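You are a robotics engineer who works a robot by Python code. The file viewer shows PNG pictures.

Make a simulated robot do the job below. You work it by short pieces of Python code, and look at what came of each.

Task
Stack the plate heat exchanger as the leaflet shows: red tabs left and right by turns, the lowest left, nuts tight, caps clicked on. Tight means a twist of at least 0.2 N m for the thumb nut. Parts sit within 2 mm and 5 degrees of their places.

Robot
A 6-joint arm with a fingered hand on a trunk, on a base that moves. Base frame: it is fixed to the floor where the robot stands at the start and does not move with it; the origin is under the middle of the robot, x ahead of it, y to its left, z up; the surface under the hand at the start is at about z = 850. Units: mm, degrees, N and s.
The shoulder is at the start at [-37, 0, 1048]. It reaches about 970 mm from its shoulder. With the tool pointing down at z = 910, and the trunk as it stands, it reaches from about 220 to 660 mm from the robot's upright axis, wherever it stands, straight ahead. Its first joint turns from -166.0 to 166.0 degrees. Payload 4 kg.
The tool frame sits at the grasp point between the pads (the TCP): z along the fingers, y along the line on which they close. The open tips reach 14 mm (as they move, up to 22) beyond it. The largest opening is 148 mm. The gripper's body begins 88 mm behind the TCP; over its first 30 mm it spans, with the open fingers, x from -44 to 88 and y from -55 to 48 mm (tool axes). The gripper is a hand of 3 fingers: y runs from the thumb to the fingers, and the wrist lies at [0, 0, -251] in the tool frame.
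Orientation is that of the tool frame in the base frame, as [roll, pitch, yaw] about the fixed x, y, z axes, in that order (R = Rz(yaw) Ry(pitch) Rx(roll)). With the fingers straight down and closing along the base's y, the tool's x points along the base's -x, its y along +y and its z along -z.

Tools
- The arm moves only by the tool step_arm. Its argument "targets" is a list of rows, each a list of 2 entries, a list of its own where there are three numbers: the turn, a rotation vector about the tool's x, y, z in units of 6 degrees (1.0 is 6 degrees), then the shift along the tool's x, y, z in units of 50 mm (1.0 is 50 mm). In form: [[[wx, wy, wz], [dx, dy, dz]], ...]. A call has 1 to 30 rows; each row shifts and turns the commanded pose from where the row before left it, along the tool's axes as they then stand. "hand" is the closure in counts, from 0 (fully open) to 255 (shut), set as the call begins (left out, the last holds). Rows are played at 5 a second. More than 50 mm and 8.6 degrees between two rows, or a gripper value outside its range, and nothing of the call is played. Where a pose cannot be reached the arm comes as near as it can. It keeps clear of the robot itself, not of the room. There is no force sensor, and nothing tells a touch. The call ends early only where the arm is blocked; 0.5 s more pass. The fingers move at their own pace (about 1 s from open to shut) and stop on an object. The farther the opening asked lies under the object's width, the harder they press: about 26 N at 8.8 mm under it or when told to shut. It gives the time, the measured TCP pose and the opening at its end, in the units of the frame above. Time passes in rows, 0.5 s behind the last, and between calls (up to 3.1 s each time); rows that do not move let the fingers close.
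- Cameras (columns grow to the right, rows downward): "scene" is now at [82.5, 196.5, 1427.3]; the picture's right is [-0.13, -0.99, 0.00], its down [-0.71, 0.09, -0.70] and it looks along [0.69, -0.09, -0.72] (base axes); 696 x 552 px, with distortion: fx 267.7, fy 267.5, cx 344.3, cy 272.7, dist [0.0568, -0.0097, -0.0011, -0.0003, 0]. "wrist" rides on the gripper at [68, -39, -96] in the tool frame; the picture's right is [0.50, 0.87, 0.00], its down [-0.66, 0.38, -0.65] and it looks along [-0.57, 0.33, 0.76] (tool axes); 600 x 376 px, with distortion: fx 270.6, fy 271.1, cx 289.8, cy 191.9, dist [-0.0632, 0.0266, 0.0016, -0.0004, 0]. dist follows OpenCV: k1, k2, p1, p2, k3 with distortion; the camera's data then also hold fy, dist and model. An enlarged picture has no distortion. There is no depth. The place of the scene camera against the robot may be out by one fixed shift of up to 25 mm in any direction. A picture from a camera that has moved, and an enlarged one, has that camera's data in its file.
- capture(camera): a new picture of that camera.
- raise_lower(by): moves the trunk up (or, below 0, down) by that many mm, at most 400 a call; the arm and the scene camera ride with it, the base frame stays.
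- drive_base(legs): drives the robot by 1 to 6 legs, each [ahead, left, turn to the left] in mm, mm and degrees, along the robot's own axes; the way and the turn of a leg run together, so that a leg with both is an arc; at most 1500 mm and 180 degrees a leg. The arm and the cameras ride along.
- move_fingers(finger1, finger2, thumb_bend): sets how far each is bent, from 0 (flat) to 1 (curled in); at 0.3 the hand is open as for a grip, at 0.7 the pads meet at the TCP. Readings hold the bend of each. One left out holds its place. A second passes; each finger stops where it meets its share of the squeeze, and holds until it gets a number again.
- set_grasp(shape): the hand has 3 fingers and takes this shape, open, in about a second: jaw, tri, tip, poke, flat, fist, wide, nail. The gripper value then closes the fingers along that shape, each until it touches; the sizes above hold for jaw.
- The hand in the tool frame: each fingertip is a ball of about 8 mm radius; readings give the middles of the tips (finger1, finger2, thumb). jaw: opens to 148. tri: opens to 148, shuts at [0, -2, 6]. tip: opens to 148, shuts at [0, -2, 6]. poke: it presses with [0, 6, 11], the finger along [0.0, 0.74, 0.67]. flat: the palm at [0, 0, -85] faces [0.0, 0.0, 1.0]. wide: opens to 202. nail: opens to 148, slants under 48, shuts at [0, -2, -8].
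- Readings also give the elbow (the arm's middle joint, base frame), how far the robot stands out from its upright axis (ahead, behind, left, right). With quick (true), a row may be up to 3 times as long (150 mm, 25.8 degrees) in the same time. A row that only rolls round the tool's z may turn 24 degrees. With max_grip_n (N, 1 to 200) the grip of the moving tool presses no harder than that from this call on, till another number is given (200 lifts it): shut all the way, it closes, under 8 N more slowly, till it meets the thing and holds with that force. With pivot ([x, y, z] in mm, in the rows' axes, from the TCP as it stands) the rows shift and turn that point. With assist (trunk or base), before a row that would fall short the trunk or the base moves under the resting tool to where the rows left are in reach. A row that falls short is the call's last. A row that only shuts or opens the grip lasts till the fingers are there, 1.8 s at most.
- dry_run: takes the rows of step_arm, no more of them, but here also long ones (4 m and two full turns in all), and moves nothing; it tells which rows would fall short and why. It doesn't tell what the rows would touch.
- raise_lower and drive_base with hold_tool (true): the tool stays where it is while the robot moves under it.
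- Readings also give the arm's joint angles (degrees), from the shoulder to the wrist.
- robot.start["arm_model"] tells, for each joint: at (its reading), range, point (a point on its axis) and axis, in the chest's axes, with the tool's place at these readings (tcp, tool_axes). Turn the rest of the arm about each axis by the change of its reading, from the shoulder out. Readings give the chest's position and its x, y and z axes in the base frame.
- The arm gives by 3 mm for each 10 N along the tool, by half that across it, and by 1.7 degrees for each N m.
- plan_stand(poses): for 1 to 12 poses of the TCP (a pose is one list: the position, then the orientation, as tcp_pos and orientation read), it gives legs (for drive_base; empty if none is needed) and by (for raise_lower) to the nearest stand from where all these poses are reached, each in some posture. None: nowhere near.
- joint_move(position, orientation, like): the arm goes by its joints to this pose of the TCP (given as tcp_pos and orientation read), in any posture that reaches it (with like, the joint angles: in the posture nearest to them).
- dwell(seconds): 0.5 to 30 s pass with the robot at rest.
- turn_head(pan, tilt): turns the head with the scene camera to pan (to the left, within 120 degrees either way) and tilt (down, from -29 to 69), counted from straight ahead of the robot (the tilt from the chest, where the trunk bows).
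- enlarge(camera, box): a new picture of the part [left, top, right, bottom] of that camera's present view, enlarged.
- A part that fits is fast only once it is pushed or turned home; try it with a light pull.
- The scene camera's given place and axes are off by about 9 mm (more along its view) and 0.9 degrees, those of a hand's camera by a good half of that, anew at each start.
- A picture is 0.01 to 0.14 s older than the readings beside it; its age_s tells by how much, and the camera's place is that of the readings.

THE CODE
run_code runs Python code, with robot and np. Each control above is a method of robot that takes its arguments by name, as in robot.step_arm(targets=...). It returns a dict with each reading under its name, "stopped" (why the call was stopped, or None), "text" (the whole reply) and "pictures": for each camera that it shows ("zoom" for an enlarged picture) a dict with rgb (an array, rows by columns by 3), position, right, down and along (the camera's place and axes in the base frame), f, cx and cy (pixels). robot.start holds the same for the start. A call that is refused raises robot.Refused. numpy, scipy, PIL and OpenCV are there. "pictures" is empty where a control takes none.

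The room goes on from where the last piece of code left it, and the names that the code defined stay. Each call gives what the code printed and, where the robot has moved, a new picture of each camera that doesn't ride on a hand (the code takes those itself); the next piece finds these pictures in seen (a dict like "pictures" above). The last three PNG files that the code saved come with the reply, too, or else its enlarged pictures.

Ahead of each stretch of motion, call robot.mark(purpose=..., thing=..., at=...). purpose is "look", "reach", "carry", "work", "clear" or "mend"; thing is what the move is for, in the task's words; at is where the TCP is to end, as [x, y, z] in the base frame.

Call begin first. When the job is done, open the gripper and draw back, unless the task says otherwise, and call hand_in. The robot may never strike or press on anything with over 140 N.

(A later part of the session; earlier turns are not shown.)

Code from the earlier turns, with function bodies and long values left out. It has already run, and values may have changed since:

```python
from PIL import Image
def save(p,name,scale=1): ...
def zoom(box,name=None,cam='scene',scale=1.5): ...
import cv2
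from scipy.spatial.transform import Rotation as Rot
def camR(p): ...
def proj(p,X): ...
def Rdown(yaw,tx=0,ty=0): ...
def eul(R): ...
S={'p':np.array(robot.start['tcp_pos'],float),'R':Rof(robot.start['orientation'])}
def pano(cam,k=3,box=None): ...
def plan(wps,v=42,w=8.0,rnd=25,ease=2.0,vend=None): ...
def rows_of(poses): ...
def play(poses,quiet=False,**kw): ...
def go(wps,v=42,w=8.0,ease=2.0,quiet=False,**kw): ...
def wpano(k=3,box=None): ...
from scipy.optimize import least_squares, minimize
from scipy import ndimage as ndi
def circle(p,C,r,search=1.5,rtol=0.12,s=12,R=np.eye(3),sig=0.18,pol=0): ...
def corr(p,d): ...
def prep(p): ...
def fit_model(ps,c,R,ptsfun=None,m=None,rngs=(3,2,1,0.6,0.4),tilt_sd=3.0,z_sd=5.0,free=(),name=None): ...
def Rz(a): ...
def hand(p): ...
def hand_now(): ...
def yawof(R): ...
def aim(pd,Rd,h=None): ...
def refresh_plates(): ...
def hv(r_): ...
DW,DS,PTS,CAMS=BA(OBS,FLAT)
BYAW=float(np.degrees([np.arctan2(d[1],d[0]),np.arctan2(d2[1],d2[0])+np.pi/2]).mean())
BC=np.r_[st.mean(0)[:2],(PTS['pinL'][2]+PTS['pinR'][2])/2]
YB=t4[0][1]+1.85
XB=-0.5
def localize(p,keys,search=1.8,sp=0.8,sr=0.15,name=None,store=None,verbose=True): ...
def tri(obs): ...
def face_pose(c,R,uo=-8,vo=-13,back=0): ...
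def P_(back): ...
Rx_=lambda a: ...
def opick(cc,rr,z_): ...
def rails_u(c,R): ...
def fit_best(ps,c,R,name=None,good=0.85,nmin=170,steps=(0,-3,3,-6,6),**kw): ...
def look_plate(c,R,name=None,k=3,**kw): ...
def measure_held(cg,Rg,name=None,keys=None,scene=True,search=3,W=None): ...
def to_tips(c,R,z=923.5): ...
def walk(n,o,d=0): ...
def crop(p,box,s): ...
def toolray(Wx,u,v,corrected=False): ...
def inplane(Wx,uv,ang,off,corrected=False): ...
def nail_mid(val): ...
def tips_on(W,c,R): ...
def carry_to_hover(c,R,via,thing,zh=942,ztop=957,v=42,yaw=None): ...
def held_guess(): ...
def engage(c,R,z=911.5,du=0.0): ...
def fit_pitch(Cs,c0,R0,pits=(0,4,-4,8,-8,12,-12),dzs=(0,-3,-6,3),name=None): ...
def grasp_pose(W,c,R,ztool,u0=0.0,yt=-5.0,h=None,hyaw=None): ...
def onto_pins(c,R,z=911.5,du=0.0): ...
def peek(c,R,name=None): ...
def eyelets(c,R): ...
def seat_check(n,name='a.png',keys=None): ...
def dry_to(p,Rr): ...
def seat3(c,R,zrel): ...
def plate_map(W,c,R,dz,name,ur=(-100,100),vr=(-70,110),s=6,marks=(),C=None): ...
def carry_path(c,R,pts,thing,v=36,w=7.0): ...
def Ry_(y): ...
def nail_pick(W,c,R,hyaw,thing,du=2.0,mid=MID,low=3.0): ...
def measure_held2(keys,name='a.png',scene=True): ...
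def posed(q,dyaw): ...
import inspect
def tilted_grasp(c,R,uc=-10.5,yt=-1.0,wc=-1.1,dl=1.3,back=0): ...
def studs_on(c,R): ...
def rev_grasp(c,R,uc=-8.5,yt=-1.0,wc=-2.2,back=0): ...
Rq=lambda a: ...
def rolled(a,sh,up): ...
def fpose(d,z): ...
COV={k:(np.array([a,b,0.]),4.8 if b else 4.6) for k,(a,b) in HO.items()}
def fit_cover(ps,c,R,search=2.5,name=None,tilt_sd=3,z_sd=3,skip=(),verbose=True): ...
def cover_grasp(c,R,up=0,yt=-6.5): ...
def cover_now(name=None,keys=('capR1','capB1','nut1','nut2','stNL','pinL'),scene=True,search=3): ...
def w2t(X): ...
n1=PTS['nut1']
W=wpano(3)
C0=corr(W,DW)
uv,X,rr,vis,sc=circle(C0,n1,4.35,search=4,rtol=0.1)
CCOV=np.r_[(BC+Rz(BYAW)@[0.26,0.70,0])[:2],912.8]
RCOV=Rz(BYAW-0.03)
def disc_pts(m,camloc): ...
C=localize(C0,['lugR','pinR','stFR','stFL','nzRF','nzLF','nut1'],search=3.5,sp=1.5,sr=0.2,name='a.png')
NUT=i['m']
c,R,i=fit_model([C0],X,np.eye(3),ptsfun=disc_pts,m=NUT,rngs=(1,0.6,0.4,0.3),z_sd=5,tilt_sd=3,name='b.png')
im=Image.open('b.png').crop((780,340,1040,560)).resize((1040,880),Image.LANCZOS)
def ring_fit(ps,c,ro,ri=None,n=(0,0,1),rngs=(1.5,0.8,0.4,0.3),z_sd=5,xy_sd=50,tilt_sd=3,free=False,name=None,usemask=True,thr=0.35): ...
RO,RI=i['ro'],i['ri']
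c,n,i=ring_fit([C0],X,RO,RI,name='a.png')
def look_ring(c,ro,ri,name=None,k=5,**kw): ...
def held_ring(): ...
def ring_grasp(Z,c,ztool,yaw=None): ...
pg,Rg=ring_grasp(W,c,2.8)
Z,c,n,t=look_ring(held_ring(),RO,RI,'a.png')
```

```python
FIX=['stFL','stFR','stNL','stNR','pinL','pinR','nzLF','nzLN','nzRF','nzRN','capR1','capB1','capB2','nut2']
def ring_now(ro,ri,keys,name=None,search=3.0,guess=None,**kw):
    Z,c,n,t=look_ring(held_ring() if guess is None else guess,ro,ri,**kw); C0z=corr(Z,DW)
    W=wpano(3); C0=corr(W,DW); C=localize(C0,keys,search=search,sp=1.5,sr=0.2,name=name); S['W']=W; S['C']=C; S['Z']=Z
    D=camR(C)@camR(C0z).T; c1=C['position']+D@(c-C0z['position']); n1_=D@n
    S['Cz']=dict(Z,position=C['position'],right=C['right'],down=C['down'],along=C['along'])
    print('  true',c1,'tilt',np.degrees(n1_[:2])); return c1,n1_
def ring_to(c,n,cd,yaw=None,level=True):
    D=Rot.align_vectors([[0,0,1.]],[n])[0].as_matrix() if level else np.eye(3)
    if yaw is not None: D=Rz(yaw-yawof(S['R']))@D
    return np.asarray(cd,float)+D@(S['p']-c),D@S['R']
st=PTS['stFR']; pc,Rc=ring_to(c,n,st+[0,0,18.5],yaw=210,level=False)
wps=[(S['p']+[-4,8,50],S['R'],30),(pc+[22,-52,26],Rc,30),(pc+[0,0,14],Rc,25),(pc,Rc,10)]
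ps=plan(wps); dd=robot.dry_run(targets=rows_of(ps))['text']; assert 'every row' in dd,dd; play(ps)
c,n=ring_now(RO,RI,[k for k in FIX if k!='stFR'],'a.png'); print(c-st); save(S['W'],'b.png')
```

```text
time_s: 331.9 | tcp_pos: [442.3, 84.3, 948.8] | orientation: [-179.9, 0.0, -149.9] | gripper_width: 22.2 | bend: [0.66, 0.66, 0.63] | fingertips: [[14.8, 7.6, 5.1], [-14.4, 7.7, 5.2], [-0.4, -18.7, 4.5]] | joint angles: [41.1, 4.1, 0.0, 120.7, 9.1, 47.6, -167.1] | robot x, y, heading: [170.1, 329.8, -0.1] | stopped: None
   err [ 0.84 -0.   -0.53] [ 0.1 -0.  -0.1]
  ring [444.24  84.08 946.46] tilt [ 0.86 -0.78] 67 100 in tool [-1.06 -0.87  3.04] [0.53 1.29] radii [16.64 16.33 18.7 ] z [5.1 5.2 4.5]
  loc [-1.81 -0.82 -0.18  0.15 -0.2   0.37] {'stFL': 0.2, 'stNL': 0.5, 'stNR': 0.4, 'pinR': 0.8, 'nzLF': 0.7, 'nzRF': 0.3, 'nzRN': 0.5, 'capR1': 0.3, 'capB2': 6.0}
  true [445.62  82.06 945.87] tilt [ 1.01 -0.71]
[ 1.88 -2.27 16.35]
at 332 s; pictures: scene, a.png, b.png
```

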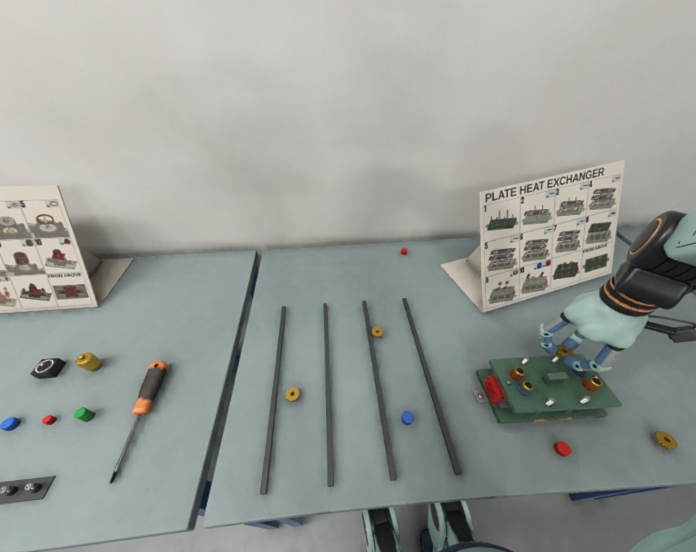

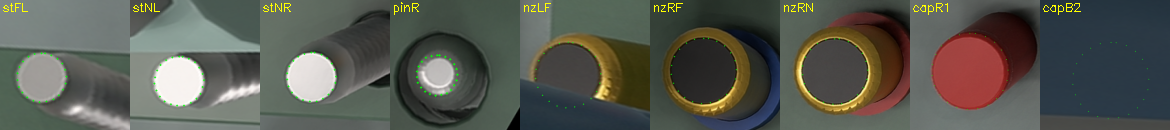

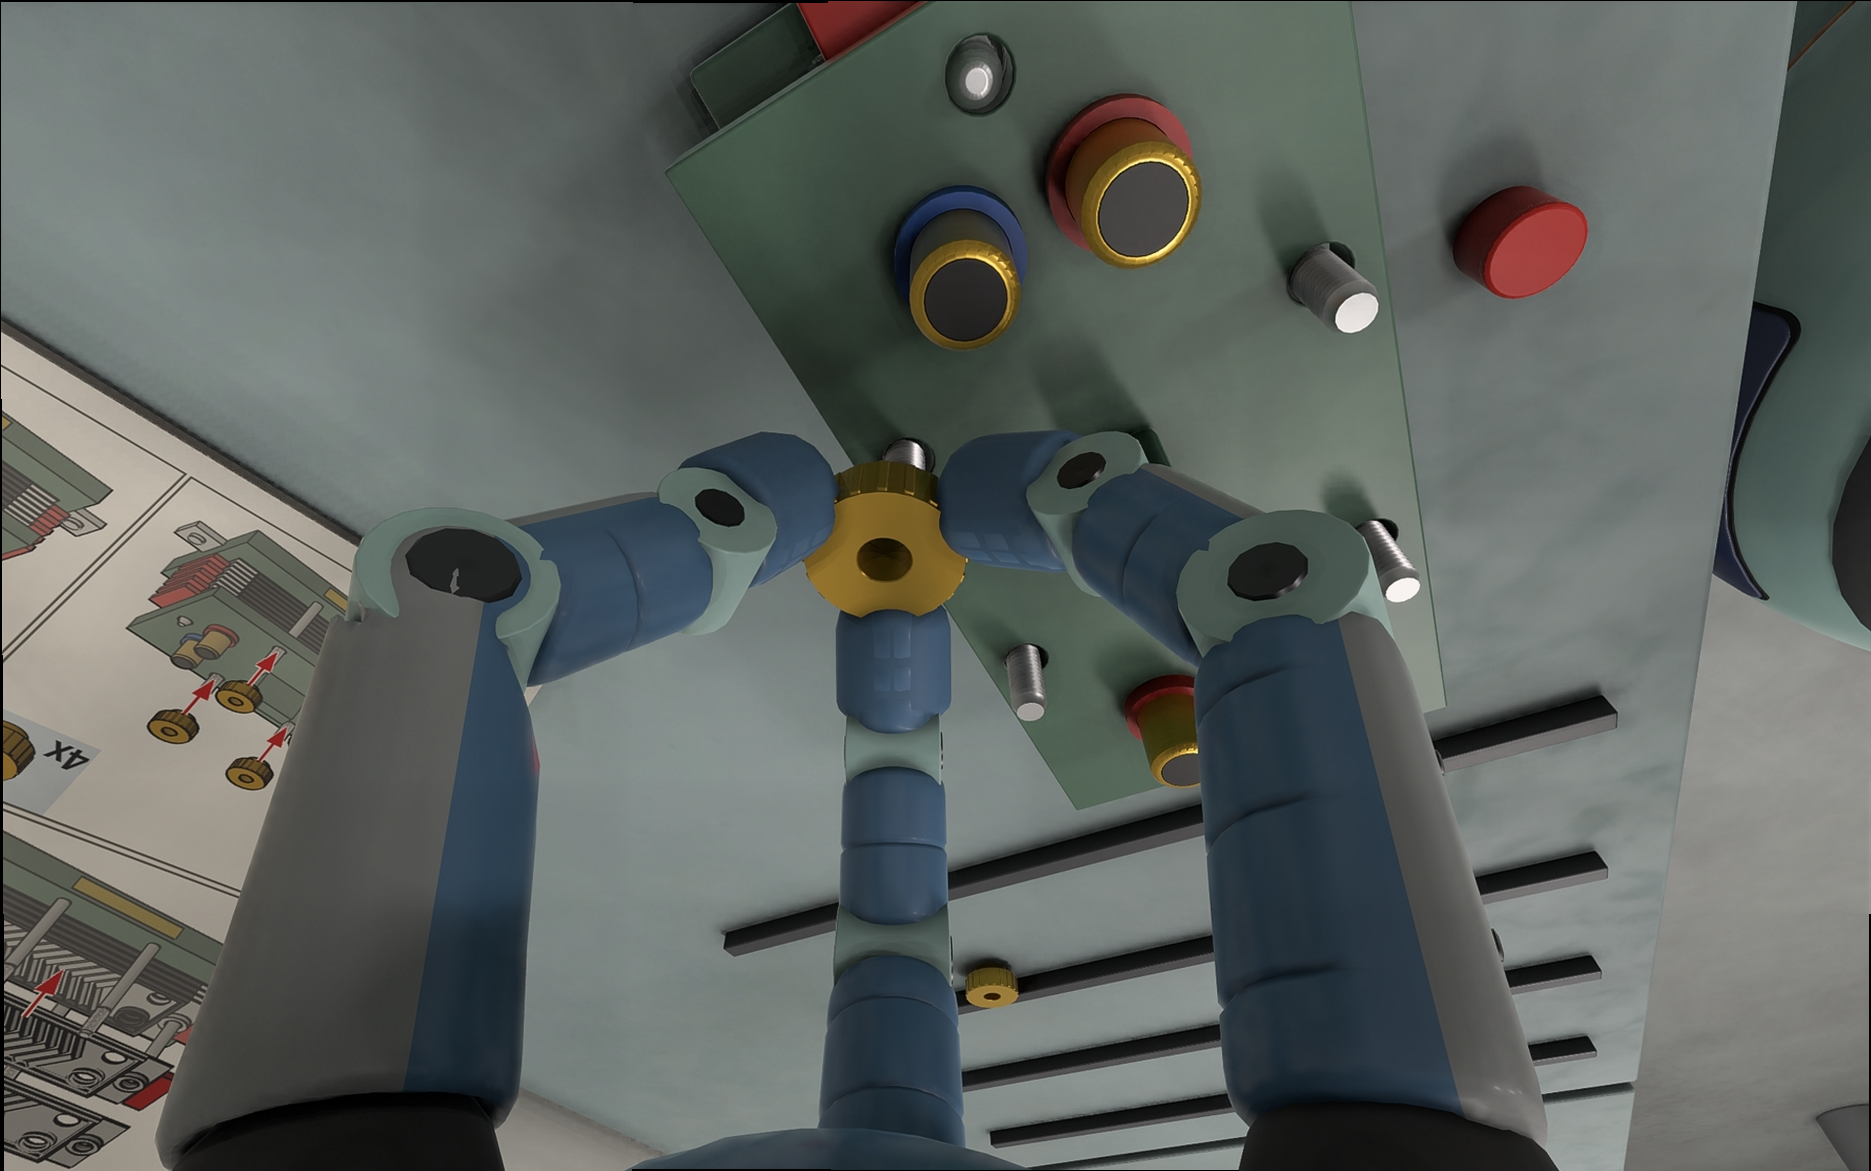

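```python
src=inspect.getsource(ring_fit).replace("usemask=True,thr=0.35):","usemask=True,thr=0.35,keep=None):").replace("            D.append((p,q,n2,ok))","            if keep is not None: ok[:96]&=keep(p,cs)\n            D.append((p,q,n2,ok))")
exec(src); ring_src=src
def free_rim(p,cs):
    hR=hand(p)[1]; d=cs@hR; a=(np.degrees(np.arctan2(d[:,1],d[:,0]))+30+180)%360-180   # 0: toward the hand camera
    return (abs(a)<30)|((abs(a)>101)&(abs(a)<152))
Z=S['Z']; hp,hR=hand(Z)
for tsd in(3,0.05):
    c_,n_,i=ring_fit([corr(Z,DW)],hp+hR@S['tn'][0],RO,RI,keep=free_rim,tilt_sd=tsd,name='a.png' if tsd==3 else None); print(hR.T@(c_-hp),np.degrees((-hR.T@n_)[:2]),i)
Sp=pano('scene',6,[520,315,636,407]); CS=localize(corr(Sp,DS),FIX,search=3.5,sp=2,sr=0.2); save(Sp,'b.png',1.5)
c2,n2,i=ring_fit([S['Cz'],CS],c,RO,RI,keep=lambda p,cs:free_rim(p,cs) if p is not CS else np.ones(96,bool)); print(c2,c2-st,np.degrees(n2[:2]),i)
```

```text
[-0.67 -1.07  2.48] [1.01 0.88] {'n': 87, 'inl': 54, 'ro': np.float64(13.0), 'ri': np.float64(4.5)}
[-1.41 -0.76  3.62] [0.18 0.18] {'n': 87, 'inl': 57, 'ro': np.float64(13.0), 'ri': np.float64(4.5)}
  loc [ 1.38 -0.79  0.28 -0.06 -0.04  0.13] {'stFL': 0.3, 'stFR': 10.5, 'stNL': 0.1, 'stNR': 0.5, 'pinR': 1.2, 'nzLF': 0.0, 'nzLN': 0.2, 'nzRN': 0.4, 'capB1': 6.6}
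[445.48  81.89 946.13] [ 1.73 -2.45 16.6 ] [ 1.16 -0.36] {'n': 172, 'inl': 107, 'ro': np.float64(13.0), 'ri': np.float64(4.5)}
at 332 s; pictures: a.png, b.png
```

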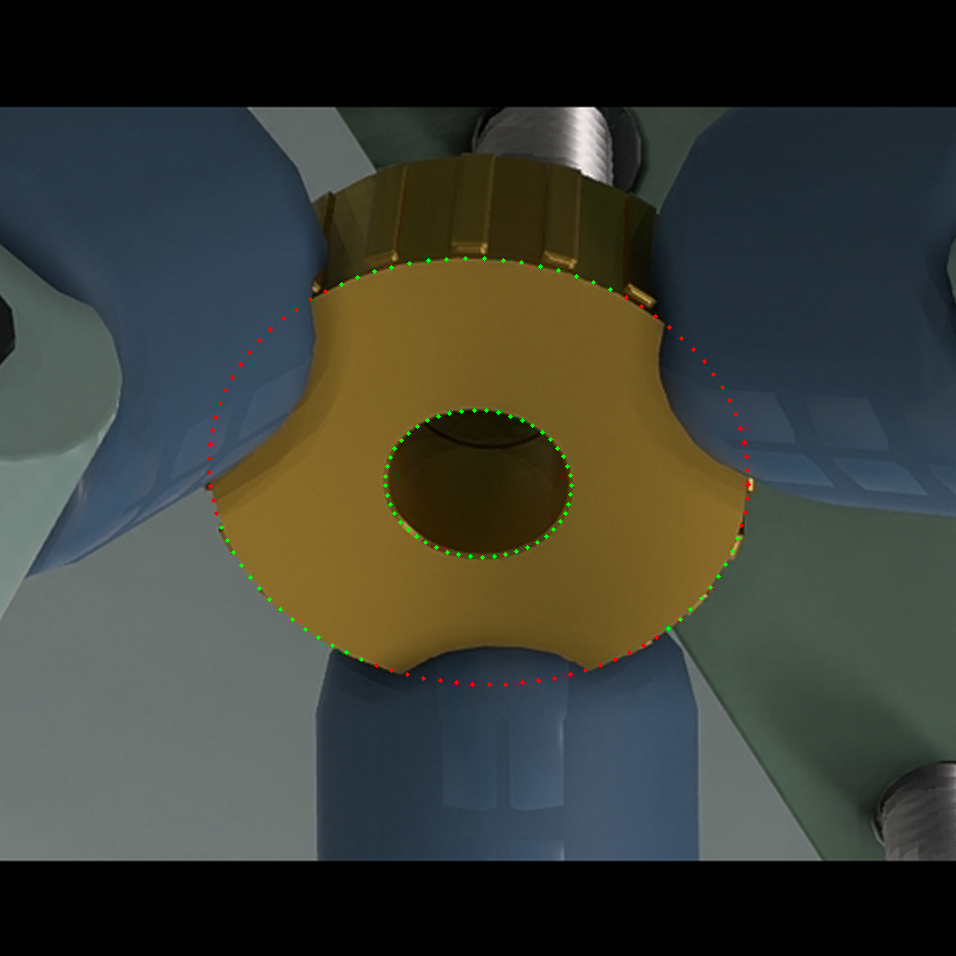

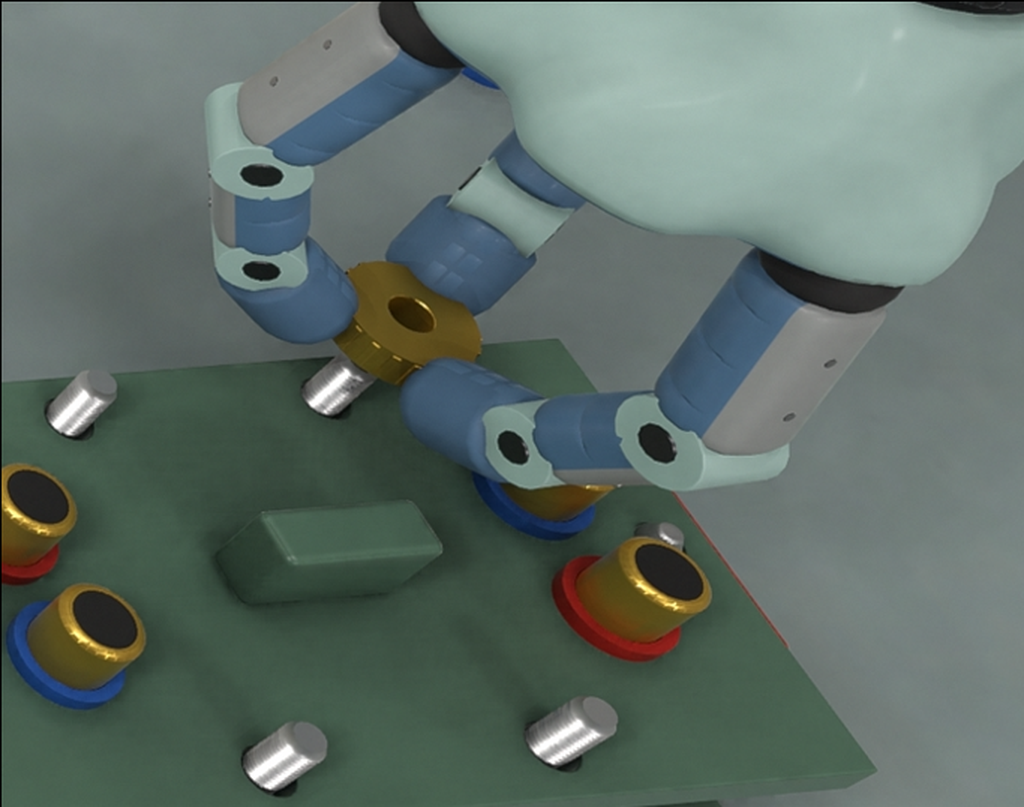

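```python
def look_ring(c,ro,ri,name=None,k=5,held=False,**kw):
    p0=robot.capture(camera='wrist')['pictures']['wrist']; uv=proj(corr(p0,DW),c); w,h=600/k,376/k
    Z=zoom([uv[0]-w/2,uv[1]-h/2,uv[0]+w/2,uv[1]+h/2],cam='wrist'); C0=corr(Z,DW)
    if held: kw=dict(keep=free_rim,tilt_sd=0.5,**kw)
    best=None
    for d in([0,0,0],[2.5,0,0],[-2.5,0,0],[0,2.5,0],[0,-2.5,0],[2.5,2.5,0],[-2.5,2.5,0],[2.5,-2.5,0],[-2.5,-2.5,0]):
        a=ring_fit([C0],c+d,ro,ri,**kw)
        if best is None or a[2]['inl']>best[2]['inl']: best=a
        if a[2]['inl']>0.55*a[2]['n'] and a[2]['n']>((75 if held else 100) if ri else (30 if held else 60)): break
    c,n,i=ring_fit([C0],best[0],ro,ri,n=best[1],name=name,**{**kw,'rngs':(0.5,0.3)}); hp,hR=hand(Z); t=hR.T@(c-hp); tn=-hR.T@n
    print('  ring',c,'tilt',np.degrees(n[:2]),i['inl'],i['n'],'in tool',t,np.degrees(tn[:2]),'radii',np.linalg.norm(S['tips'][:,:2],axis=1),'z',S['tips'][:,2]); S['tn']=(t,tn)
    return Z,c,n,t
def ring_both(ro,ri,keys,ref,name=None,held=True,guess=None,**kw):
    c,n=ring_now(ro,ri,keys,held=held,guess=guess,**kw)
    cs=corr(robot.capture(camera='scene')['pictures']['scene'],DS); 
    Sp=pano('scene',6,[490,320,626,425]); CS=localize(corr(Sp,DS),keys,search=3.5,sp=2,sr=0.2,verbose=False); S['CS']=CS
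    c2,n2,i=ring_fit([CS,S['Cz']],c,ro,ri,keep=(lambda p,cs:free_rim(p,cs) if p is not CS else np.ones(96,bool)) if held else None,name=name,**kw)
    print('  wrist',c-ref,' both',c2-ref,'tilt',np.degrees(n2[:2]),i['inl'],i['n']); return c2,n2
KFR=[k for k in FIX if k not in('stFR','capB2')]
pc,Rc=ring_to(c2,np.r_[0.7*n2[:2],1]/np.linalg.norm(np.r_[0.7*n2[:2],1]),st+[0,0,14.9])
go([(pc,Rc,3)],ease=1.2)
c,n=ring_both(RO,RI,KFR,st)
assert np.linalg.norm((c-st)[:2])<1.1
pc,Rc=ring_to(c,n,st+[0,0,8.5],level=False)
go([(np.r_[pc[:2],S['p'][2]-1],Rc,2),(pc,Rc,3)],ease=1.0)
c,n=ring_both(RO,RI,KFR,st,'a.png')
```

```text
time_s: 332.9 | tcp_pos: [440.7, 85.4, 947.0] | orientation: [-179.5, 0.4, -149.9] | gripper_width: 22.2 | bend: [0.66, 0.66, 0.63] | fingertips: [[14.8, 7.6, 5.1], [-14.4, 7.7, 5.2], [-0.4, -18.7, 4.5]] | joint angles: [41.3, 3.5, 0.0, 121.8, 9.7, 46.7, -167.7] | robot x, y, heading: [170.1, 329.8, -0.1] | stopped: None
   err [ 1.02 -1.36 -0.56] [-0.12  0.18 -0.1 ]
  ring [441.96  85.22 945.26] tilt [ 0.51 -0.26] 51 87 in tool [-0.81 -1.    2.79] [0.76 0.93] radii [16.64 16.33 18.7 ] z [5.1 5.2 4.5]
  loc [-1.04 -0.31  0.67  0.14 -0.01  0.02] {'stFL': 0.5, 'stNL': 0.4, 'stNR': 0.4, 'pinR': 0.4, 'nzLF': 0.5, 'nzRF': 0.3, 'nzRN': 0.2, 'capR1': 0.4}
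  true [442.87  84.63 944.38] tilt [ 0.58 -0.15]
  wrist [-0.88  0.3  14.86]  both [-0.93  0.27 14.9 ] tilt [0.66 0.01] 104 174
time_s: 333.9 | tcp_pos: [442.0, 87.0, 941.0] | orientation: [-179.5, 0.4, -149.9] | gripper_width: 22.6 | bend: [0.66, 0.66, 0.63] | fingertips: [[14.4, 7.2, 4.7], [-13.6, 6.3, 4.8], [-0.4, -18.7, 4.5]] | joint angles: [41.1, 4.3, 0.0, 122.1, 9.8, 45.7, -167.8] | robot x, y, heading: [170.1, 329.8, -0.1] | stopped: None
   err [ 1.39  0.51 -0.16] [-0.12  0.18 -0.1 ]
  ring [441.37  83.93 938.96] tilt [ 0.49 -0.55] 53 87 in tool [-0.41 -1.45  2.42] [0.61 1.15] radii [16.1  14.99 18.7 ] z [4.7 4.8 4.5]
  loc [-2.46  0.93  0.33  0.09  0.12 -0.11] {'stFL': 0.2, 'stNL': 0.3, 'stNR': 0.4, 'pinR': 0.8, 'nzLF': 0.6, 'nzRF': 0.3, 'nzRN': 0.3, 'capR1': 0.2}
  true [443.66  83.47 939.24] tilt [ 0.55 -0.48]
  wrist [-0.08 -0.86  9.71]  both [-0.01 -0.71  9.55] tilt [ 0.67 -1.12] 115 172
at 334 s; pictures: scene, a.png
```

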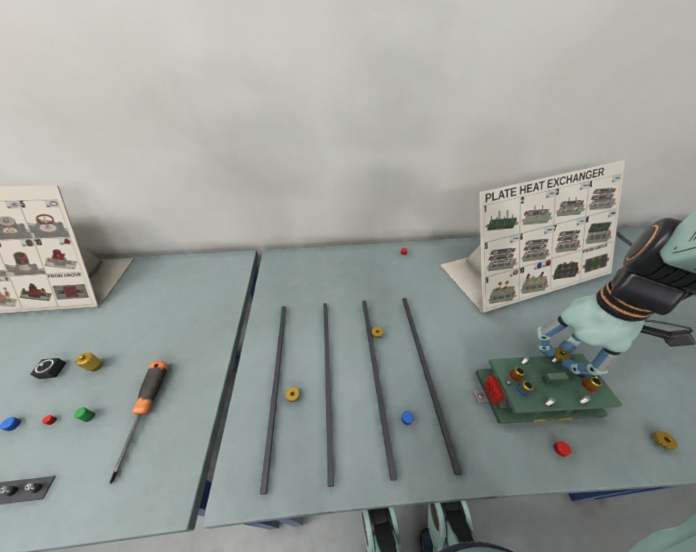

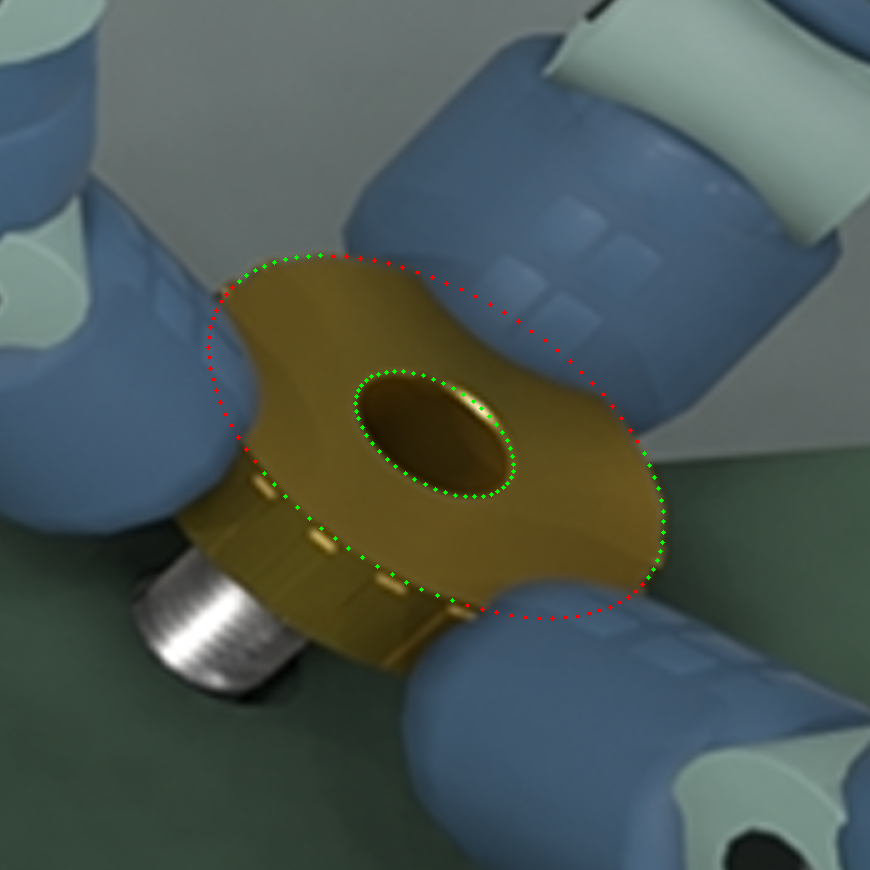

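```python
go([(S['p']+[0,0.4,-2.2],S['R'],3)],ease=1.0)
c,n=ring_both(RO,RI,KFR,st,'a.png')
```

```text
time_s: 334.7 | tcp_pos: [441.6, 86.2, 938.7] | orientation: [-179.5, 0.4, -149.9] | gripper_width: 22.6 | bend: [0.66, 0.66, 0.63] | fingertips: [[14.4, 7.2, 4.7], [-13.6, 6.3, 4.8], [-0.4, -18.7, 4.5]] | joint angles: [41.0, 4.5, 0.0, 122.2, 9.9, 45.3, -167.8] | robot x, y, heading: [170.1, 329.8, -0.1] | stopped: None
   err [ 0.99 -0.69 -0.26] [-0.12  0.18 -0.1 ]
  ring [442.16  83.98 936.13] tilt [ 0.5  -0.51] 52 87 in tool [-0.33 -1.52  2.32] [0.69 1.23] radii [16.1  14.99 18.7 ] z [4.7 4.8 4.5]
  loc [-1.77  0.92 -0.58  0.08  0.12  0.04] {'stFL': 0.2, 'stNL': 0.3, 'stNR': 0.4, 'pinR': 0.8, 'nzLF': 0.5, 'nzRF': 0.3, 'nzRN': 0.4, 'capR1': 0.2}
  true [443.53  83.38 937.07] tilt [ 0.65 -0.5 ]
  wrist [-0.22 -0.95  7.55]  both [-0.05 -0.67  7.17] tilt [ 0.57 -1.31] 116 173
at 335 s; pictures: scene, a.png
```

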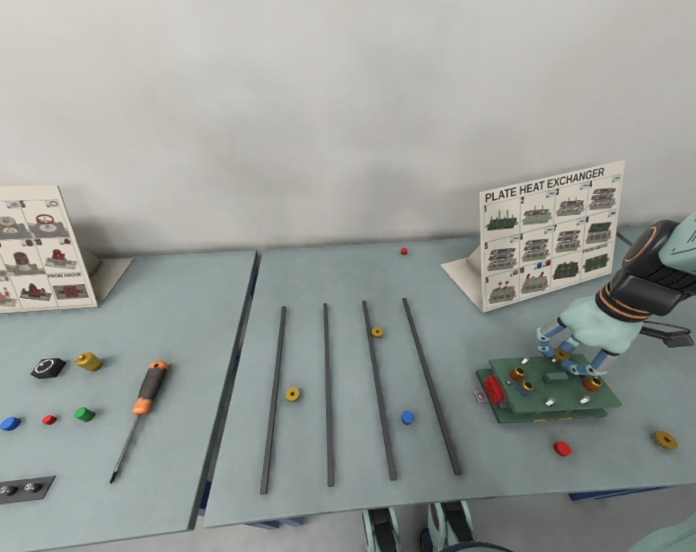

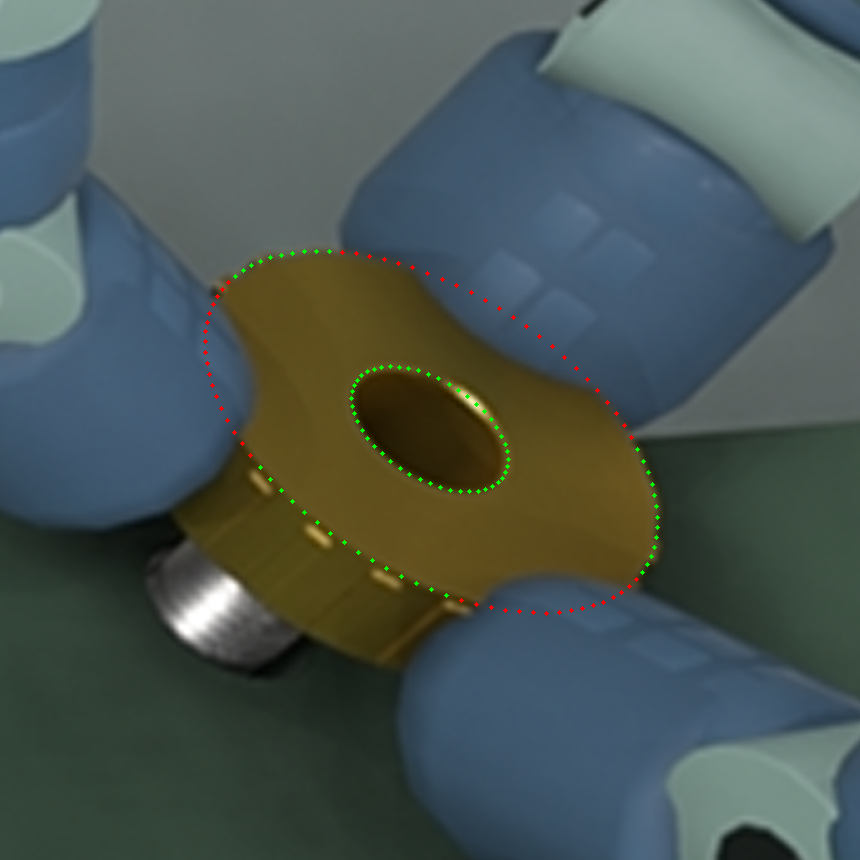

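```python
def nut_z(keys,st,name=None):
    c,n=ring_now(RO,RI,keys,held=True); 
    if name: save(S['Z'],name,1.5)
    print('   over stud',c-st,'cmd z',round(S['p'][2],2)); return c,n
zprev=7.55
for k in range(4):
    go([(S['p']+[0,0,-2.6],S['R'],3)],ease=1.0,quiet=True)
    c,n=nut_z(KFR,st,'a.png'); z=c[2]-st[2]
    if zprev-z<1.7: break
    zprev=z
```

```text
ring [442.83  83.98 934.52] tilt [ 0.37 -0.17] 63 87 in tool [ 0.13 -1.63  1.55] [0.68 0.88] radii [16.83 16.37 18.7 ] z [6.  5.1 4.5]
  loc [-0.87  1.01 -0.63  0.04  0.1   0.05] {'stFL': 0.2, 'stNL': 0.3, 'stNR': 0.3, 'pinR': 4.3, 'nzLF': 0.4, 'nzRF': 0.2, 'nzRN': 0.2, 'capR1': 0.0}
  true [443.51  83.92 935.62] tilt [ 0.48 -0.19]
   over stud [-0.23 -0.41  6.09] cmd z 936.36
at 335 s; pictures: scene, a.png
```

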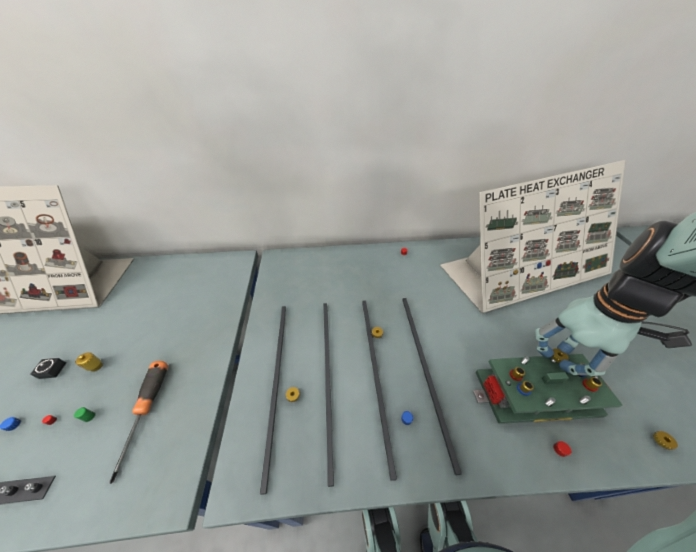

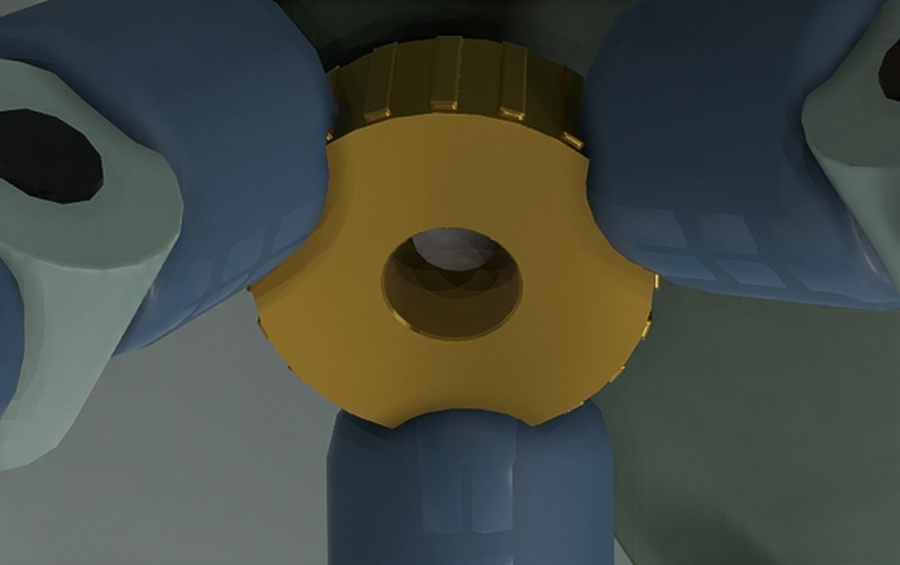

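```python
def rib_phase(Z,c,name=None):
    """where the knurl ribs stand, in degrees round the hand's axis (clockwise from above is negative), modulo 18"""
    C=corr(Z,DW); hR=hand(Z)[1]; a0=np.degrees(np.arctan2(*(C['position']-c)[1::-1]))
    a=np.arange(-27,27,0.25); zz=np.linspace(-6.3,-1.6,12); A,Zz=np.meshgrid(np.radians(a0+a),zz)
    X=c+np.stack([13.2*np.cos(A),13.2*np.sin(A),Zz],-1); uv=proj(C,X).astype(np.float32)
    g=cv2.remap(np.sqrt(Z['rgb'].astype(np.float32)+8)[...,:2].mean(-1),uv[...,0],uv[...,1],cv2.INTER_CUBIC).mean(0)
    zz=np.linspace(-1.1,-0.3,5); A,Zz=np.meshgrid(np.radians(a0+a),zz); X=c+np.stack([13.2*np.cos(A),13.2*np.sin(A),Zz],-1); uv=proj(C,X).astype(np.float32)
    g2=cv2.remap(np.sqrt(Z['rgb'].astype(np.float32)+8)[...,:2].mean(-1),uv[...,0],uv[...,1],cv2.INTER_CUBIC).mean(0)
    f=((g2-g2.mean())*np.exp(1j*np.radians(a*20))).mean(); return np.degrees(np.angle(f))/20,abs(f)
def nut_state(keys,st,name=None):
    c,n=ring_both(RO,RI,keys,st); Z=S['Z']; hp,hR=hand(Z); ph=rib_phase(Z,hp+hR@S['tn'][0])
    if name: save(Z,name,1.3)
    print('  NUT top over stud %.2f  off %s  yaw cmd %.1f read %.1f  ribs %.1f (%.2f)  cmd z %.2f'%(c[2]-st[2],(c-st)[:2].round(2),yawof(S['R']),yawof(S['mR']),*ph,S['p'][2])); return c,n
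def twist(deg,dz,step=20,ax=None,**kw):
    """roll about the upright through the held thing; deg<0 is clockwise from above"""
    t=S['tn'][0]-[XB,YB,0] if ax is None else ax; n=max(1,int(np.ceil(abs(deg)/step))); p0,R0=S['p'].copy(),S['R']; piv=p0+R0@t
    f=np.arange(1,n+1)/n; ps=[]
    for s in f:
        D=Rz(deg*s); ps.append((piv+D@(p0-piv)+[0,0,dz*s],D@R0))
    return play(ps,quick=abs(deg)/n>8.4,**kw)
c,n=nut_state(KFR,st,'a.png')
robot.mark(purpose='work',thing='first thumb nut',at=[444,84,930])
pc,Rc=S['p'].copy(),Rdown(yawof(S['R'])); S0=S['R']
play([(pc,Rc)],quiet=True) if False else None
twist(-90,-0.6,step=15)
c,n=nut_state(KFR,st,'b.png')
```

```text
ring [442.88  84.07 934.4 ] tilt [ 0.18 -0.2 ] 59 87 in tool [ 0.05 -1.58  1.67] [0.51 0.82] radii [16.83 16.37 18.7 ] z [6.  5.1 4.5]
  loc [-0.87  1.01 -0.63  0.04  0.1   0.05] {'stFL': 0.2, 'stNL': 0.3, 'stNR': 0.3, 'pinR': 4.4, 'nzLF': 0.4, 'nzRF': 0.2, 'nzRN': 0.2, 'capR1': 0.0}
  true [443.56  84.01 935.49] tilt [ 0.3  -0.22]
  wrist [-0.19 -0.32  5.97]  both [0.2  0.28 5.05] tilt [ 0.12 -1.23] 121 173
  NUT top over stud 5.05  off [0.2  0.28]  yaw cmd -150.0 read -149.9  ribs 4.5 (0.63)  cmd z 936.36
time_s: 337.0 | tcp_pos: [443.9, 86.8, 936.7] | orientation: [-179.5, 0.5, 119.8] | gripper_width: 22.4 | bend: [0.66, 0.66, 0.63] | fingertips: [[14.7, 8.2, 6.0], [-14.8, 7.0, 5.1], [-0.4, -18.7, 4.5]] | joint angles: [40.2, 5.1, 0.0, 121.8, 8.4, 45.1, -75.5] | robot x, y, heading: [170.1, 329.8, -0.1] | stopped: None
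   err [0.86 1.34 0.94] [-0.12  0.08  0.2 ]
  ring [442.38  85.04 933.35] tilt [-0.36  0.26] 46 88 in tool [-0.67 -1.36  2.67] [0.21 0.52] radii [16.83 16.37 18.7 ] z [6.  5.1 4.5]
  loc [-1.08  0.81  0.52  0.07  0.41 -0.45] {'stFL': 0.3, 'stNR': 0.3, 'pinR': 1.1, 'nzLF': 0.2, 'nzRN': 0.7, 'capB1': 0.3}
  true [443.    84.43 933.38] tilt [-0.29  0.2 ]
  wrist [-0.74  0.1   3.86]  both [-0.84  0.16  3.99] tilt [-0.09  0.09] 111 175
  NUT top over stud 3.99  off [-0.84  0.16]  yaw cmd 120.0 read 119.8  ribs 4.7 (0.76)  cmd z 935.76
at 337 s; pictures: scene, a.png, b.png
```

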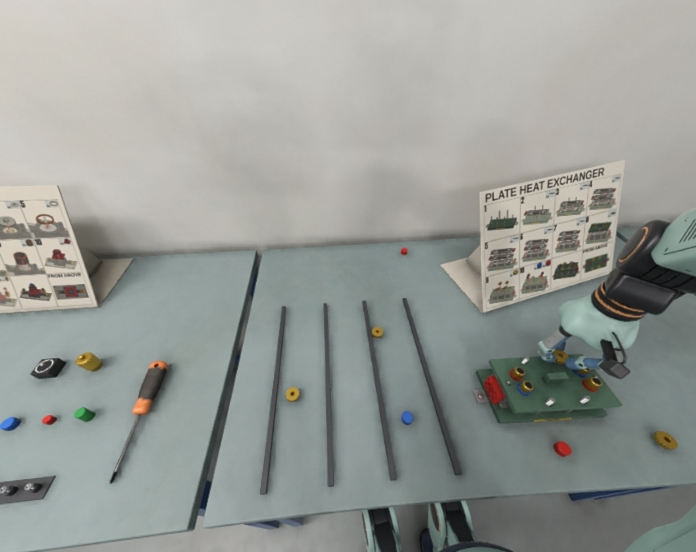

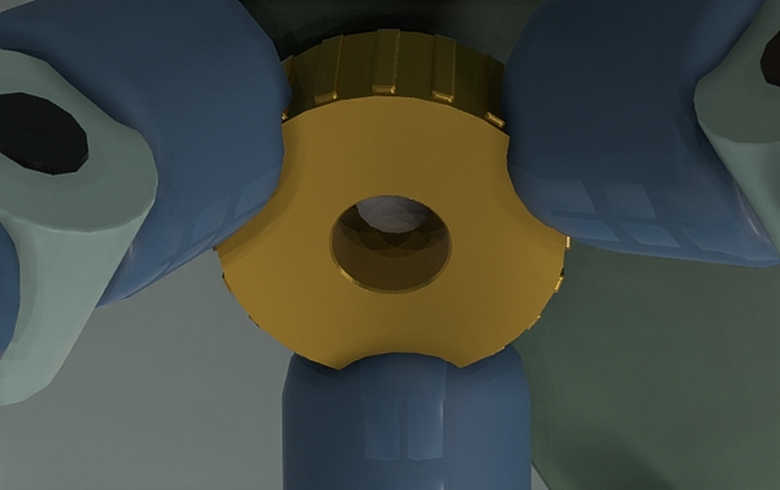

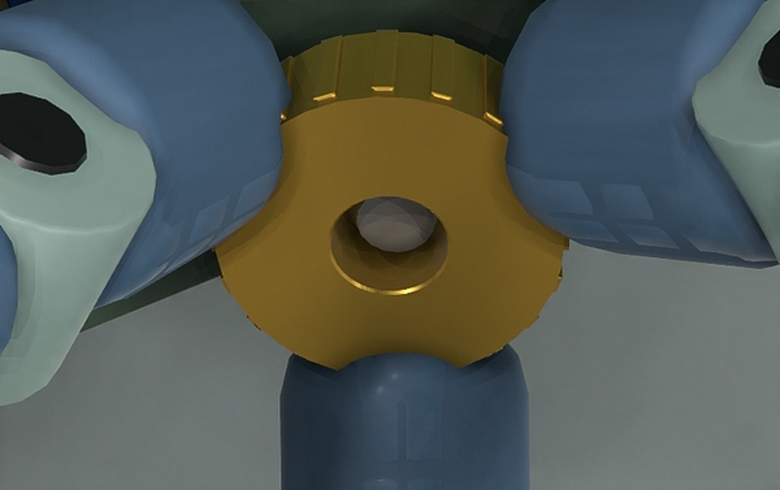

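```python
def hole_px():
    """the hole's middle in a fixed enlarged box of the hand camera: shows any slip in the hand"""
    Z=S['Z']; C=corr(Z,DW); hp,hR=hand(Z); X=hp+hR@S['tn'][0]
    uv,Y,rr,vis,sc=circle(C,X,RI,search=0.8,rtol=0.0); t=hR.T@(Y-hp); cam=hR.T@(C['position']-hp); d=t-cam
    return (cam+d*(2.5-cam[2])/d[2])[:2]
def nut_state(keys,st,name=None):
    c,n=ring_both(RO,RI,keys,st); Z=S['Z']; hp,hR=hand(Z); ph=rib_phase(Z,hp+hR@S['tn'][0]); S['ph']=ph[0]
    if name: save(Z,name,1.3)
    hz=(S['C']['position']-corr(S['W'],DW)['position']+hand(S['W'])[0])[2]; S['hz']=hz
    print('  NUT top over stud %.2f  off %s  yaw cmd %.1f read %.1f  ribs %.1f (%.2f)  cmd z %.2f hand z %.2f hole %s'%(c[2]-st[2],(c-st)[:2].round(2),yawof(S['R']),yawof(S['mR']),*ph,S['p'][2],hz,hole_px().round(2))); return c,n
c,n=nut_state(KFR,st)
go([(S['p']+[0.6,-0.1,-2.8],S['R'],3)],ease=1.0,quiet=True)
c,n=nut_state(KFR,st,'a.png')
```

```text
ring [442.44  84.98 933.23] tilt [-0.4   0.34] 46 87 in tool [-0.75 -1.33  2.79] [0.12 0.51] radii [16.83 16.37 18.7 ] z [6.  5.1 4.5]
  loc [-1.08  0.81  0.52  0.07  0.41 -0.45] {'stFL': 0.3, 'stNR': 0.3, 'pinR': 1.1, 'nzLF': 0.1, 'nzRN': 0.7, 'capB1': 0.3}
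  true [443.07  84.37 933.26] tilt [-0.34  0.29]
  wrist [-0.68  0.04  3.74]  both [-0.89  0.19  4.06] tilt [0.   0.03] 110 173
  NUT top over stud 4.06  off [-0.89  0.19]  yaw cmd 120.0 read 119.8  ribs 4.7 (0.74)  cmd z 935.76 hand z 936.15 hole [-0.41 -1.46]
  ring [443.34  84.22 931.09] tilt [-0.26  0.21] 50 88 in tool [-0.8  -1.3   2.91] [0.3  0.65] radii [16.83 16.37 18.7 ] z [6.  5.1 4.5]
  loc [0.04 1.09 0.12 0.04 0.05 0.12] {'stFL': 0.4, 'stNR': 0.3, 'pinR': 1.0, 'nzLF': 0.4, 'nzRN': 0.7, 'capB1': 0.2}
  true [444.15  83.95 931.64] tilt [-0.29  0.09]
  wrist [ 0.4  -0.38  2.12]  both [ 0.21 -0.27  2.37] tilt [ 0.1  -0.15] 110 175
  NUT top over stud 2.37  off [ 0.21 -0.27]  yaw cmd 120.0 read 120.0  ribs 5.0 (0.75)  cmd z 932.96 hand z 934.60 hole [-0.33 -1.52]
at 338 s; pictures: scene, a.png
```

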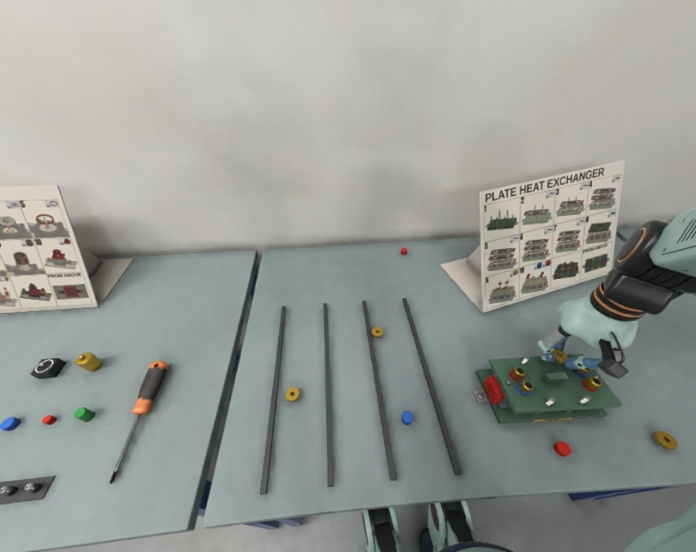

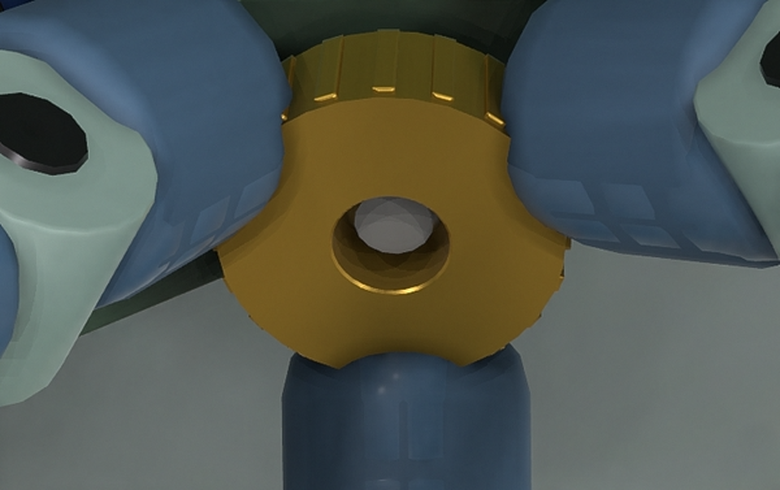

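```python
twist(-120,-1.5,step=20)
c,n=nut_state(KFR,st,'a.png')
```

```text
time_s: 339.2 | tcp_pos: [443.2, 83.1, 934.1] | orientation: [-179.8, 0.9, -0.1] | gripper_width: 22.0 | bend: [0.66, 0.66, 0.63] | fingertips: [[13.8, 6.7, 5.6], [-13.9, 8.1, 4.7], [-0.4, -18.7, 4.5]] | joint angles: [40.8, 6.2, 0.0, 120.7, 8.7, 46.4, 43.4] | robot x, y, heading: [170.1, 329.8, -0.1] | stopped: None
   err [0.52 0.52 2.64] [-0.42 -0.32  0.11]
  ring [441.9   83.77 931.45] tilt [0.23 0.17] 44 83 in tool [-1.32 -1.66  3.67] [0.79 0.34] radii [15.34 16.09 18.7 ] z [5.6 4.7 4.5]
  loc [ 0.34 -1.23 -0.75  0.28  0.1  -0.32] {'stFL': 1.5, 'stNL': 16.8, 'stNR': 0.5, 'pinL': 5.0, 'pinR': 1.6, 'nzLF': 0.6, 'nzLN': 1.1, 'capR1': 14.6, 'capB1': 0.0, 'nut2': 1.2}
  true [443.81  84.25 930.81] tilt [ 0.04 -0.09]
  wrist [ 0.07 -0.08  1.28]  both [-0.15 -0.17  0.97] tilt [ 0.36 -0.25] 89 165
  NUT top over stud 0.97  off [-0.15 -0.17]  yaw cmd 0.0 read -0.1  ribs 0.7 (0.30)  cmd z 931.46 hand z 934.84 hole [-0.41 -2.16]
at 339 s; pictures: scene, a.png
```

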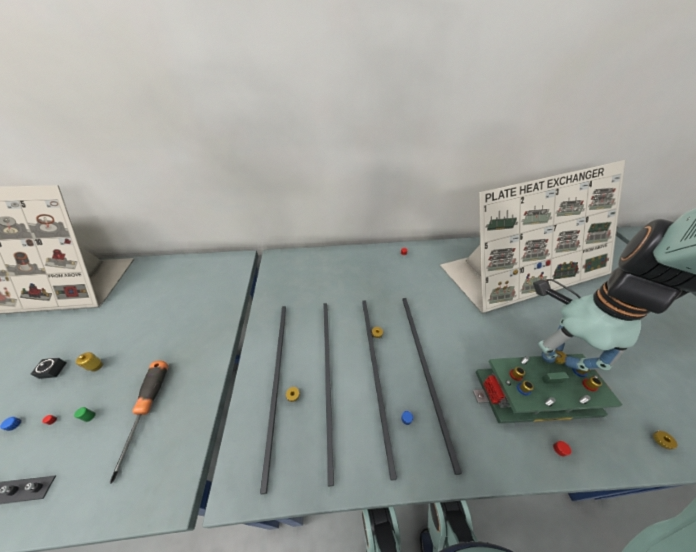

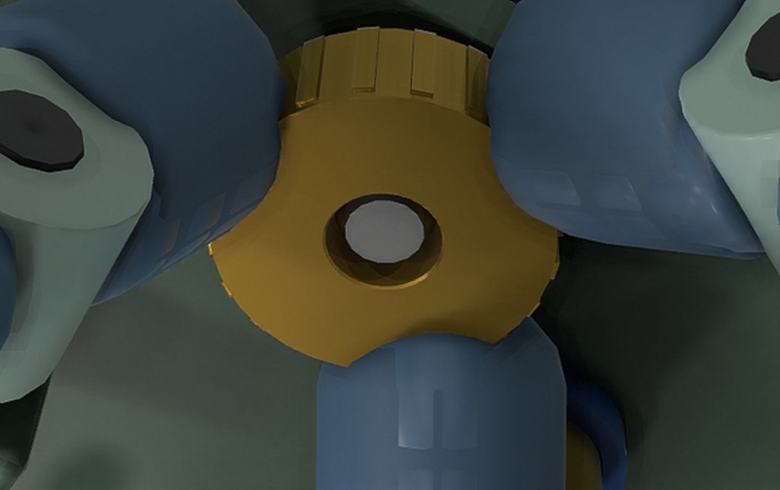

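```python
z=zoom([535,335,615,400]); save(z,'a.png',1.6)
save(S['W'],'b.png')
z=zoom([250,185,350,248],cam='wrist'); save(z,'c.png',1.8)
C=S['C']; C0=corr(S['W'],DW); hp,hR=hand(S['W']); D=camR(C)@camR(C0).T
tips=C['position']+(hp+(S['tips']+[XB,YB,0])@hR.T-C0['position'])@D.T; print(tips-st); print(PTS['nzRF']-st); print(np.linalg.norm((tips-PTS['nzRF'])[:,:2],axis=1))
```

```text
[[ 14.7   -8.68  -0.92]
 [-12.97 -10.22   0.37]
 [  0.4   16.64   0.57]]
[-27.34 -28.15   3.71]
[46.33 22.98 52.69]
at 339 s; pictures: a.png, b.png, c.png
```

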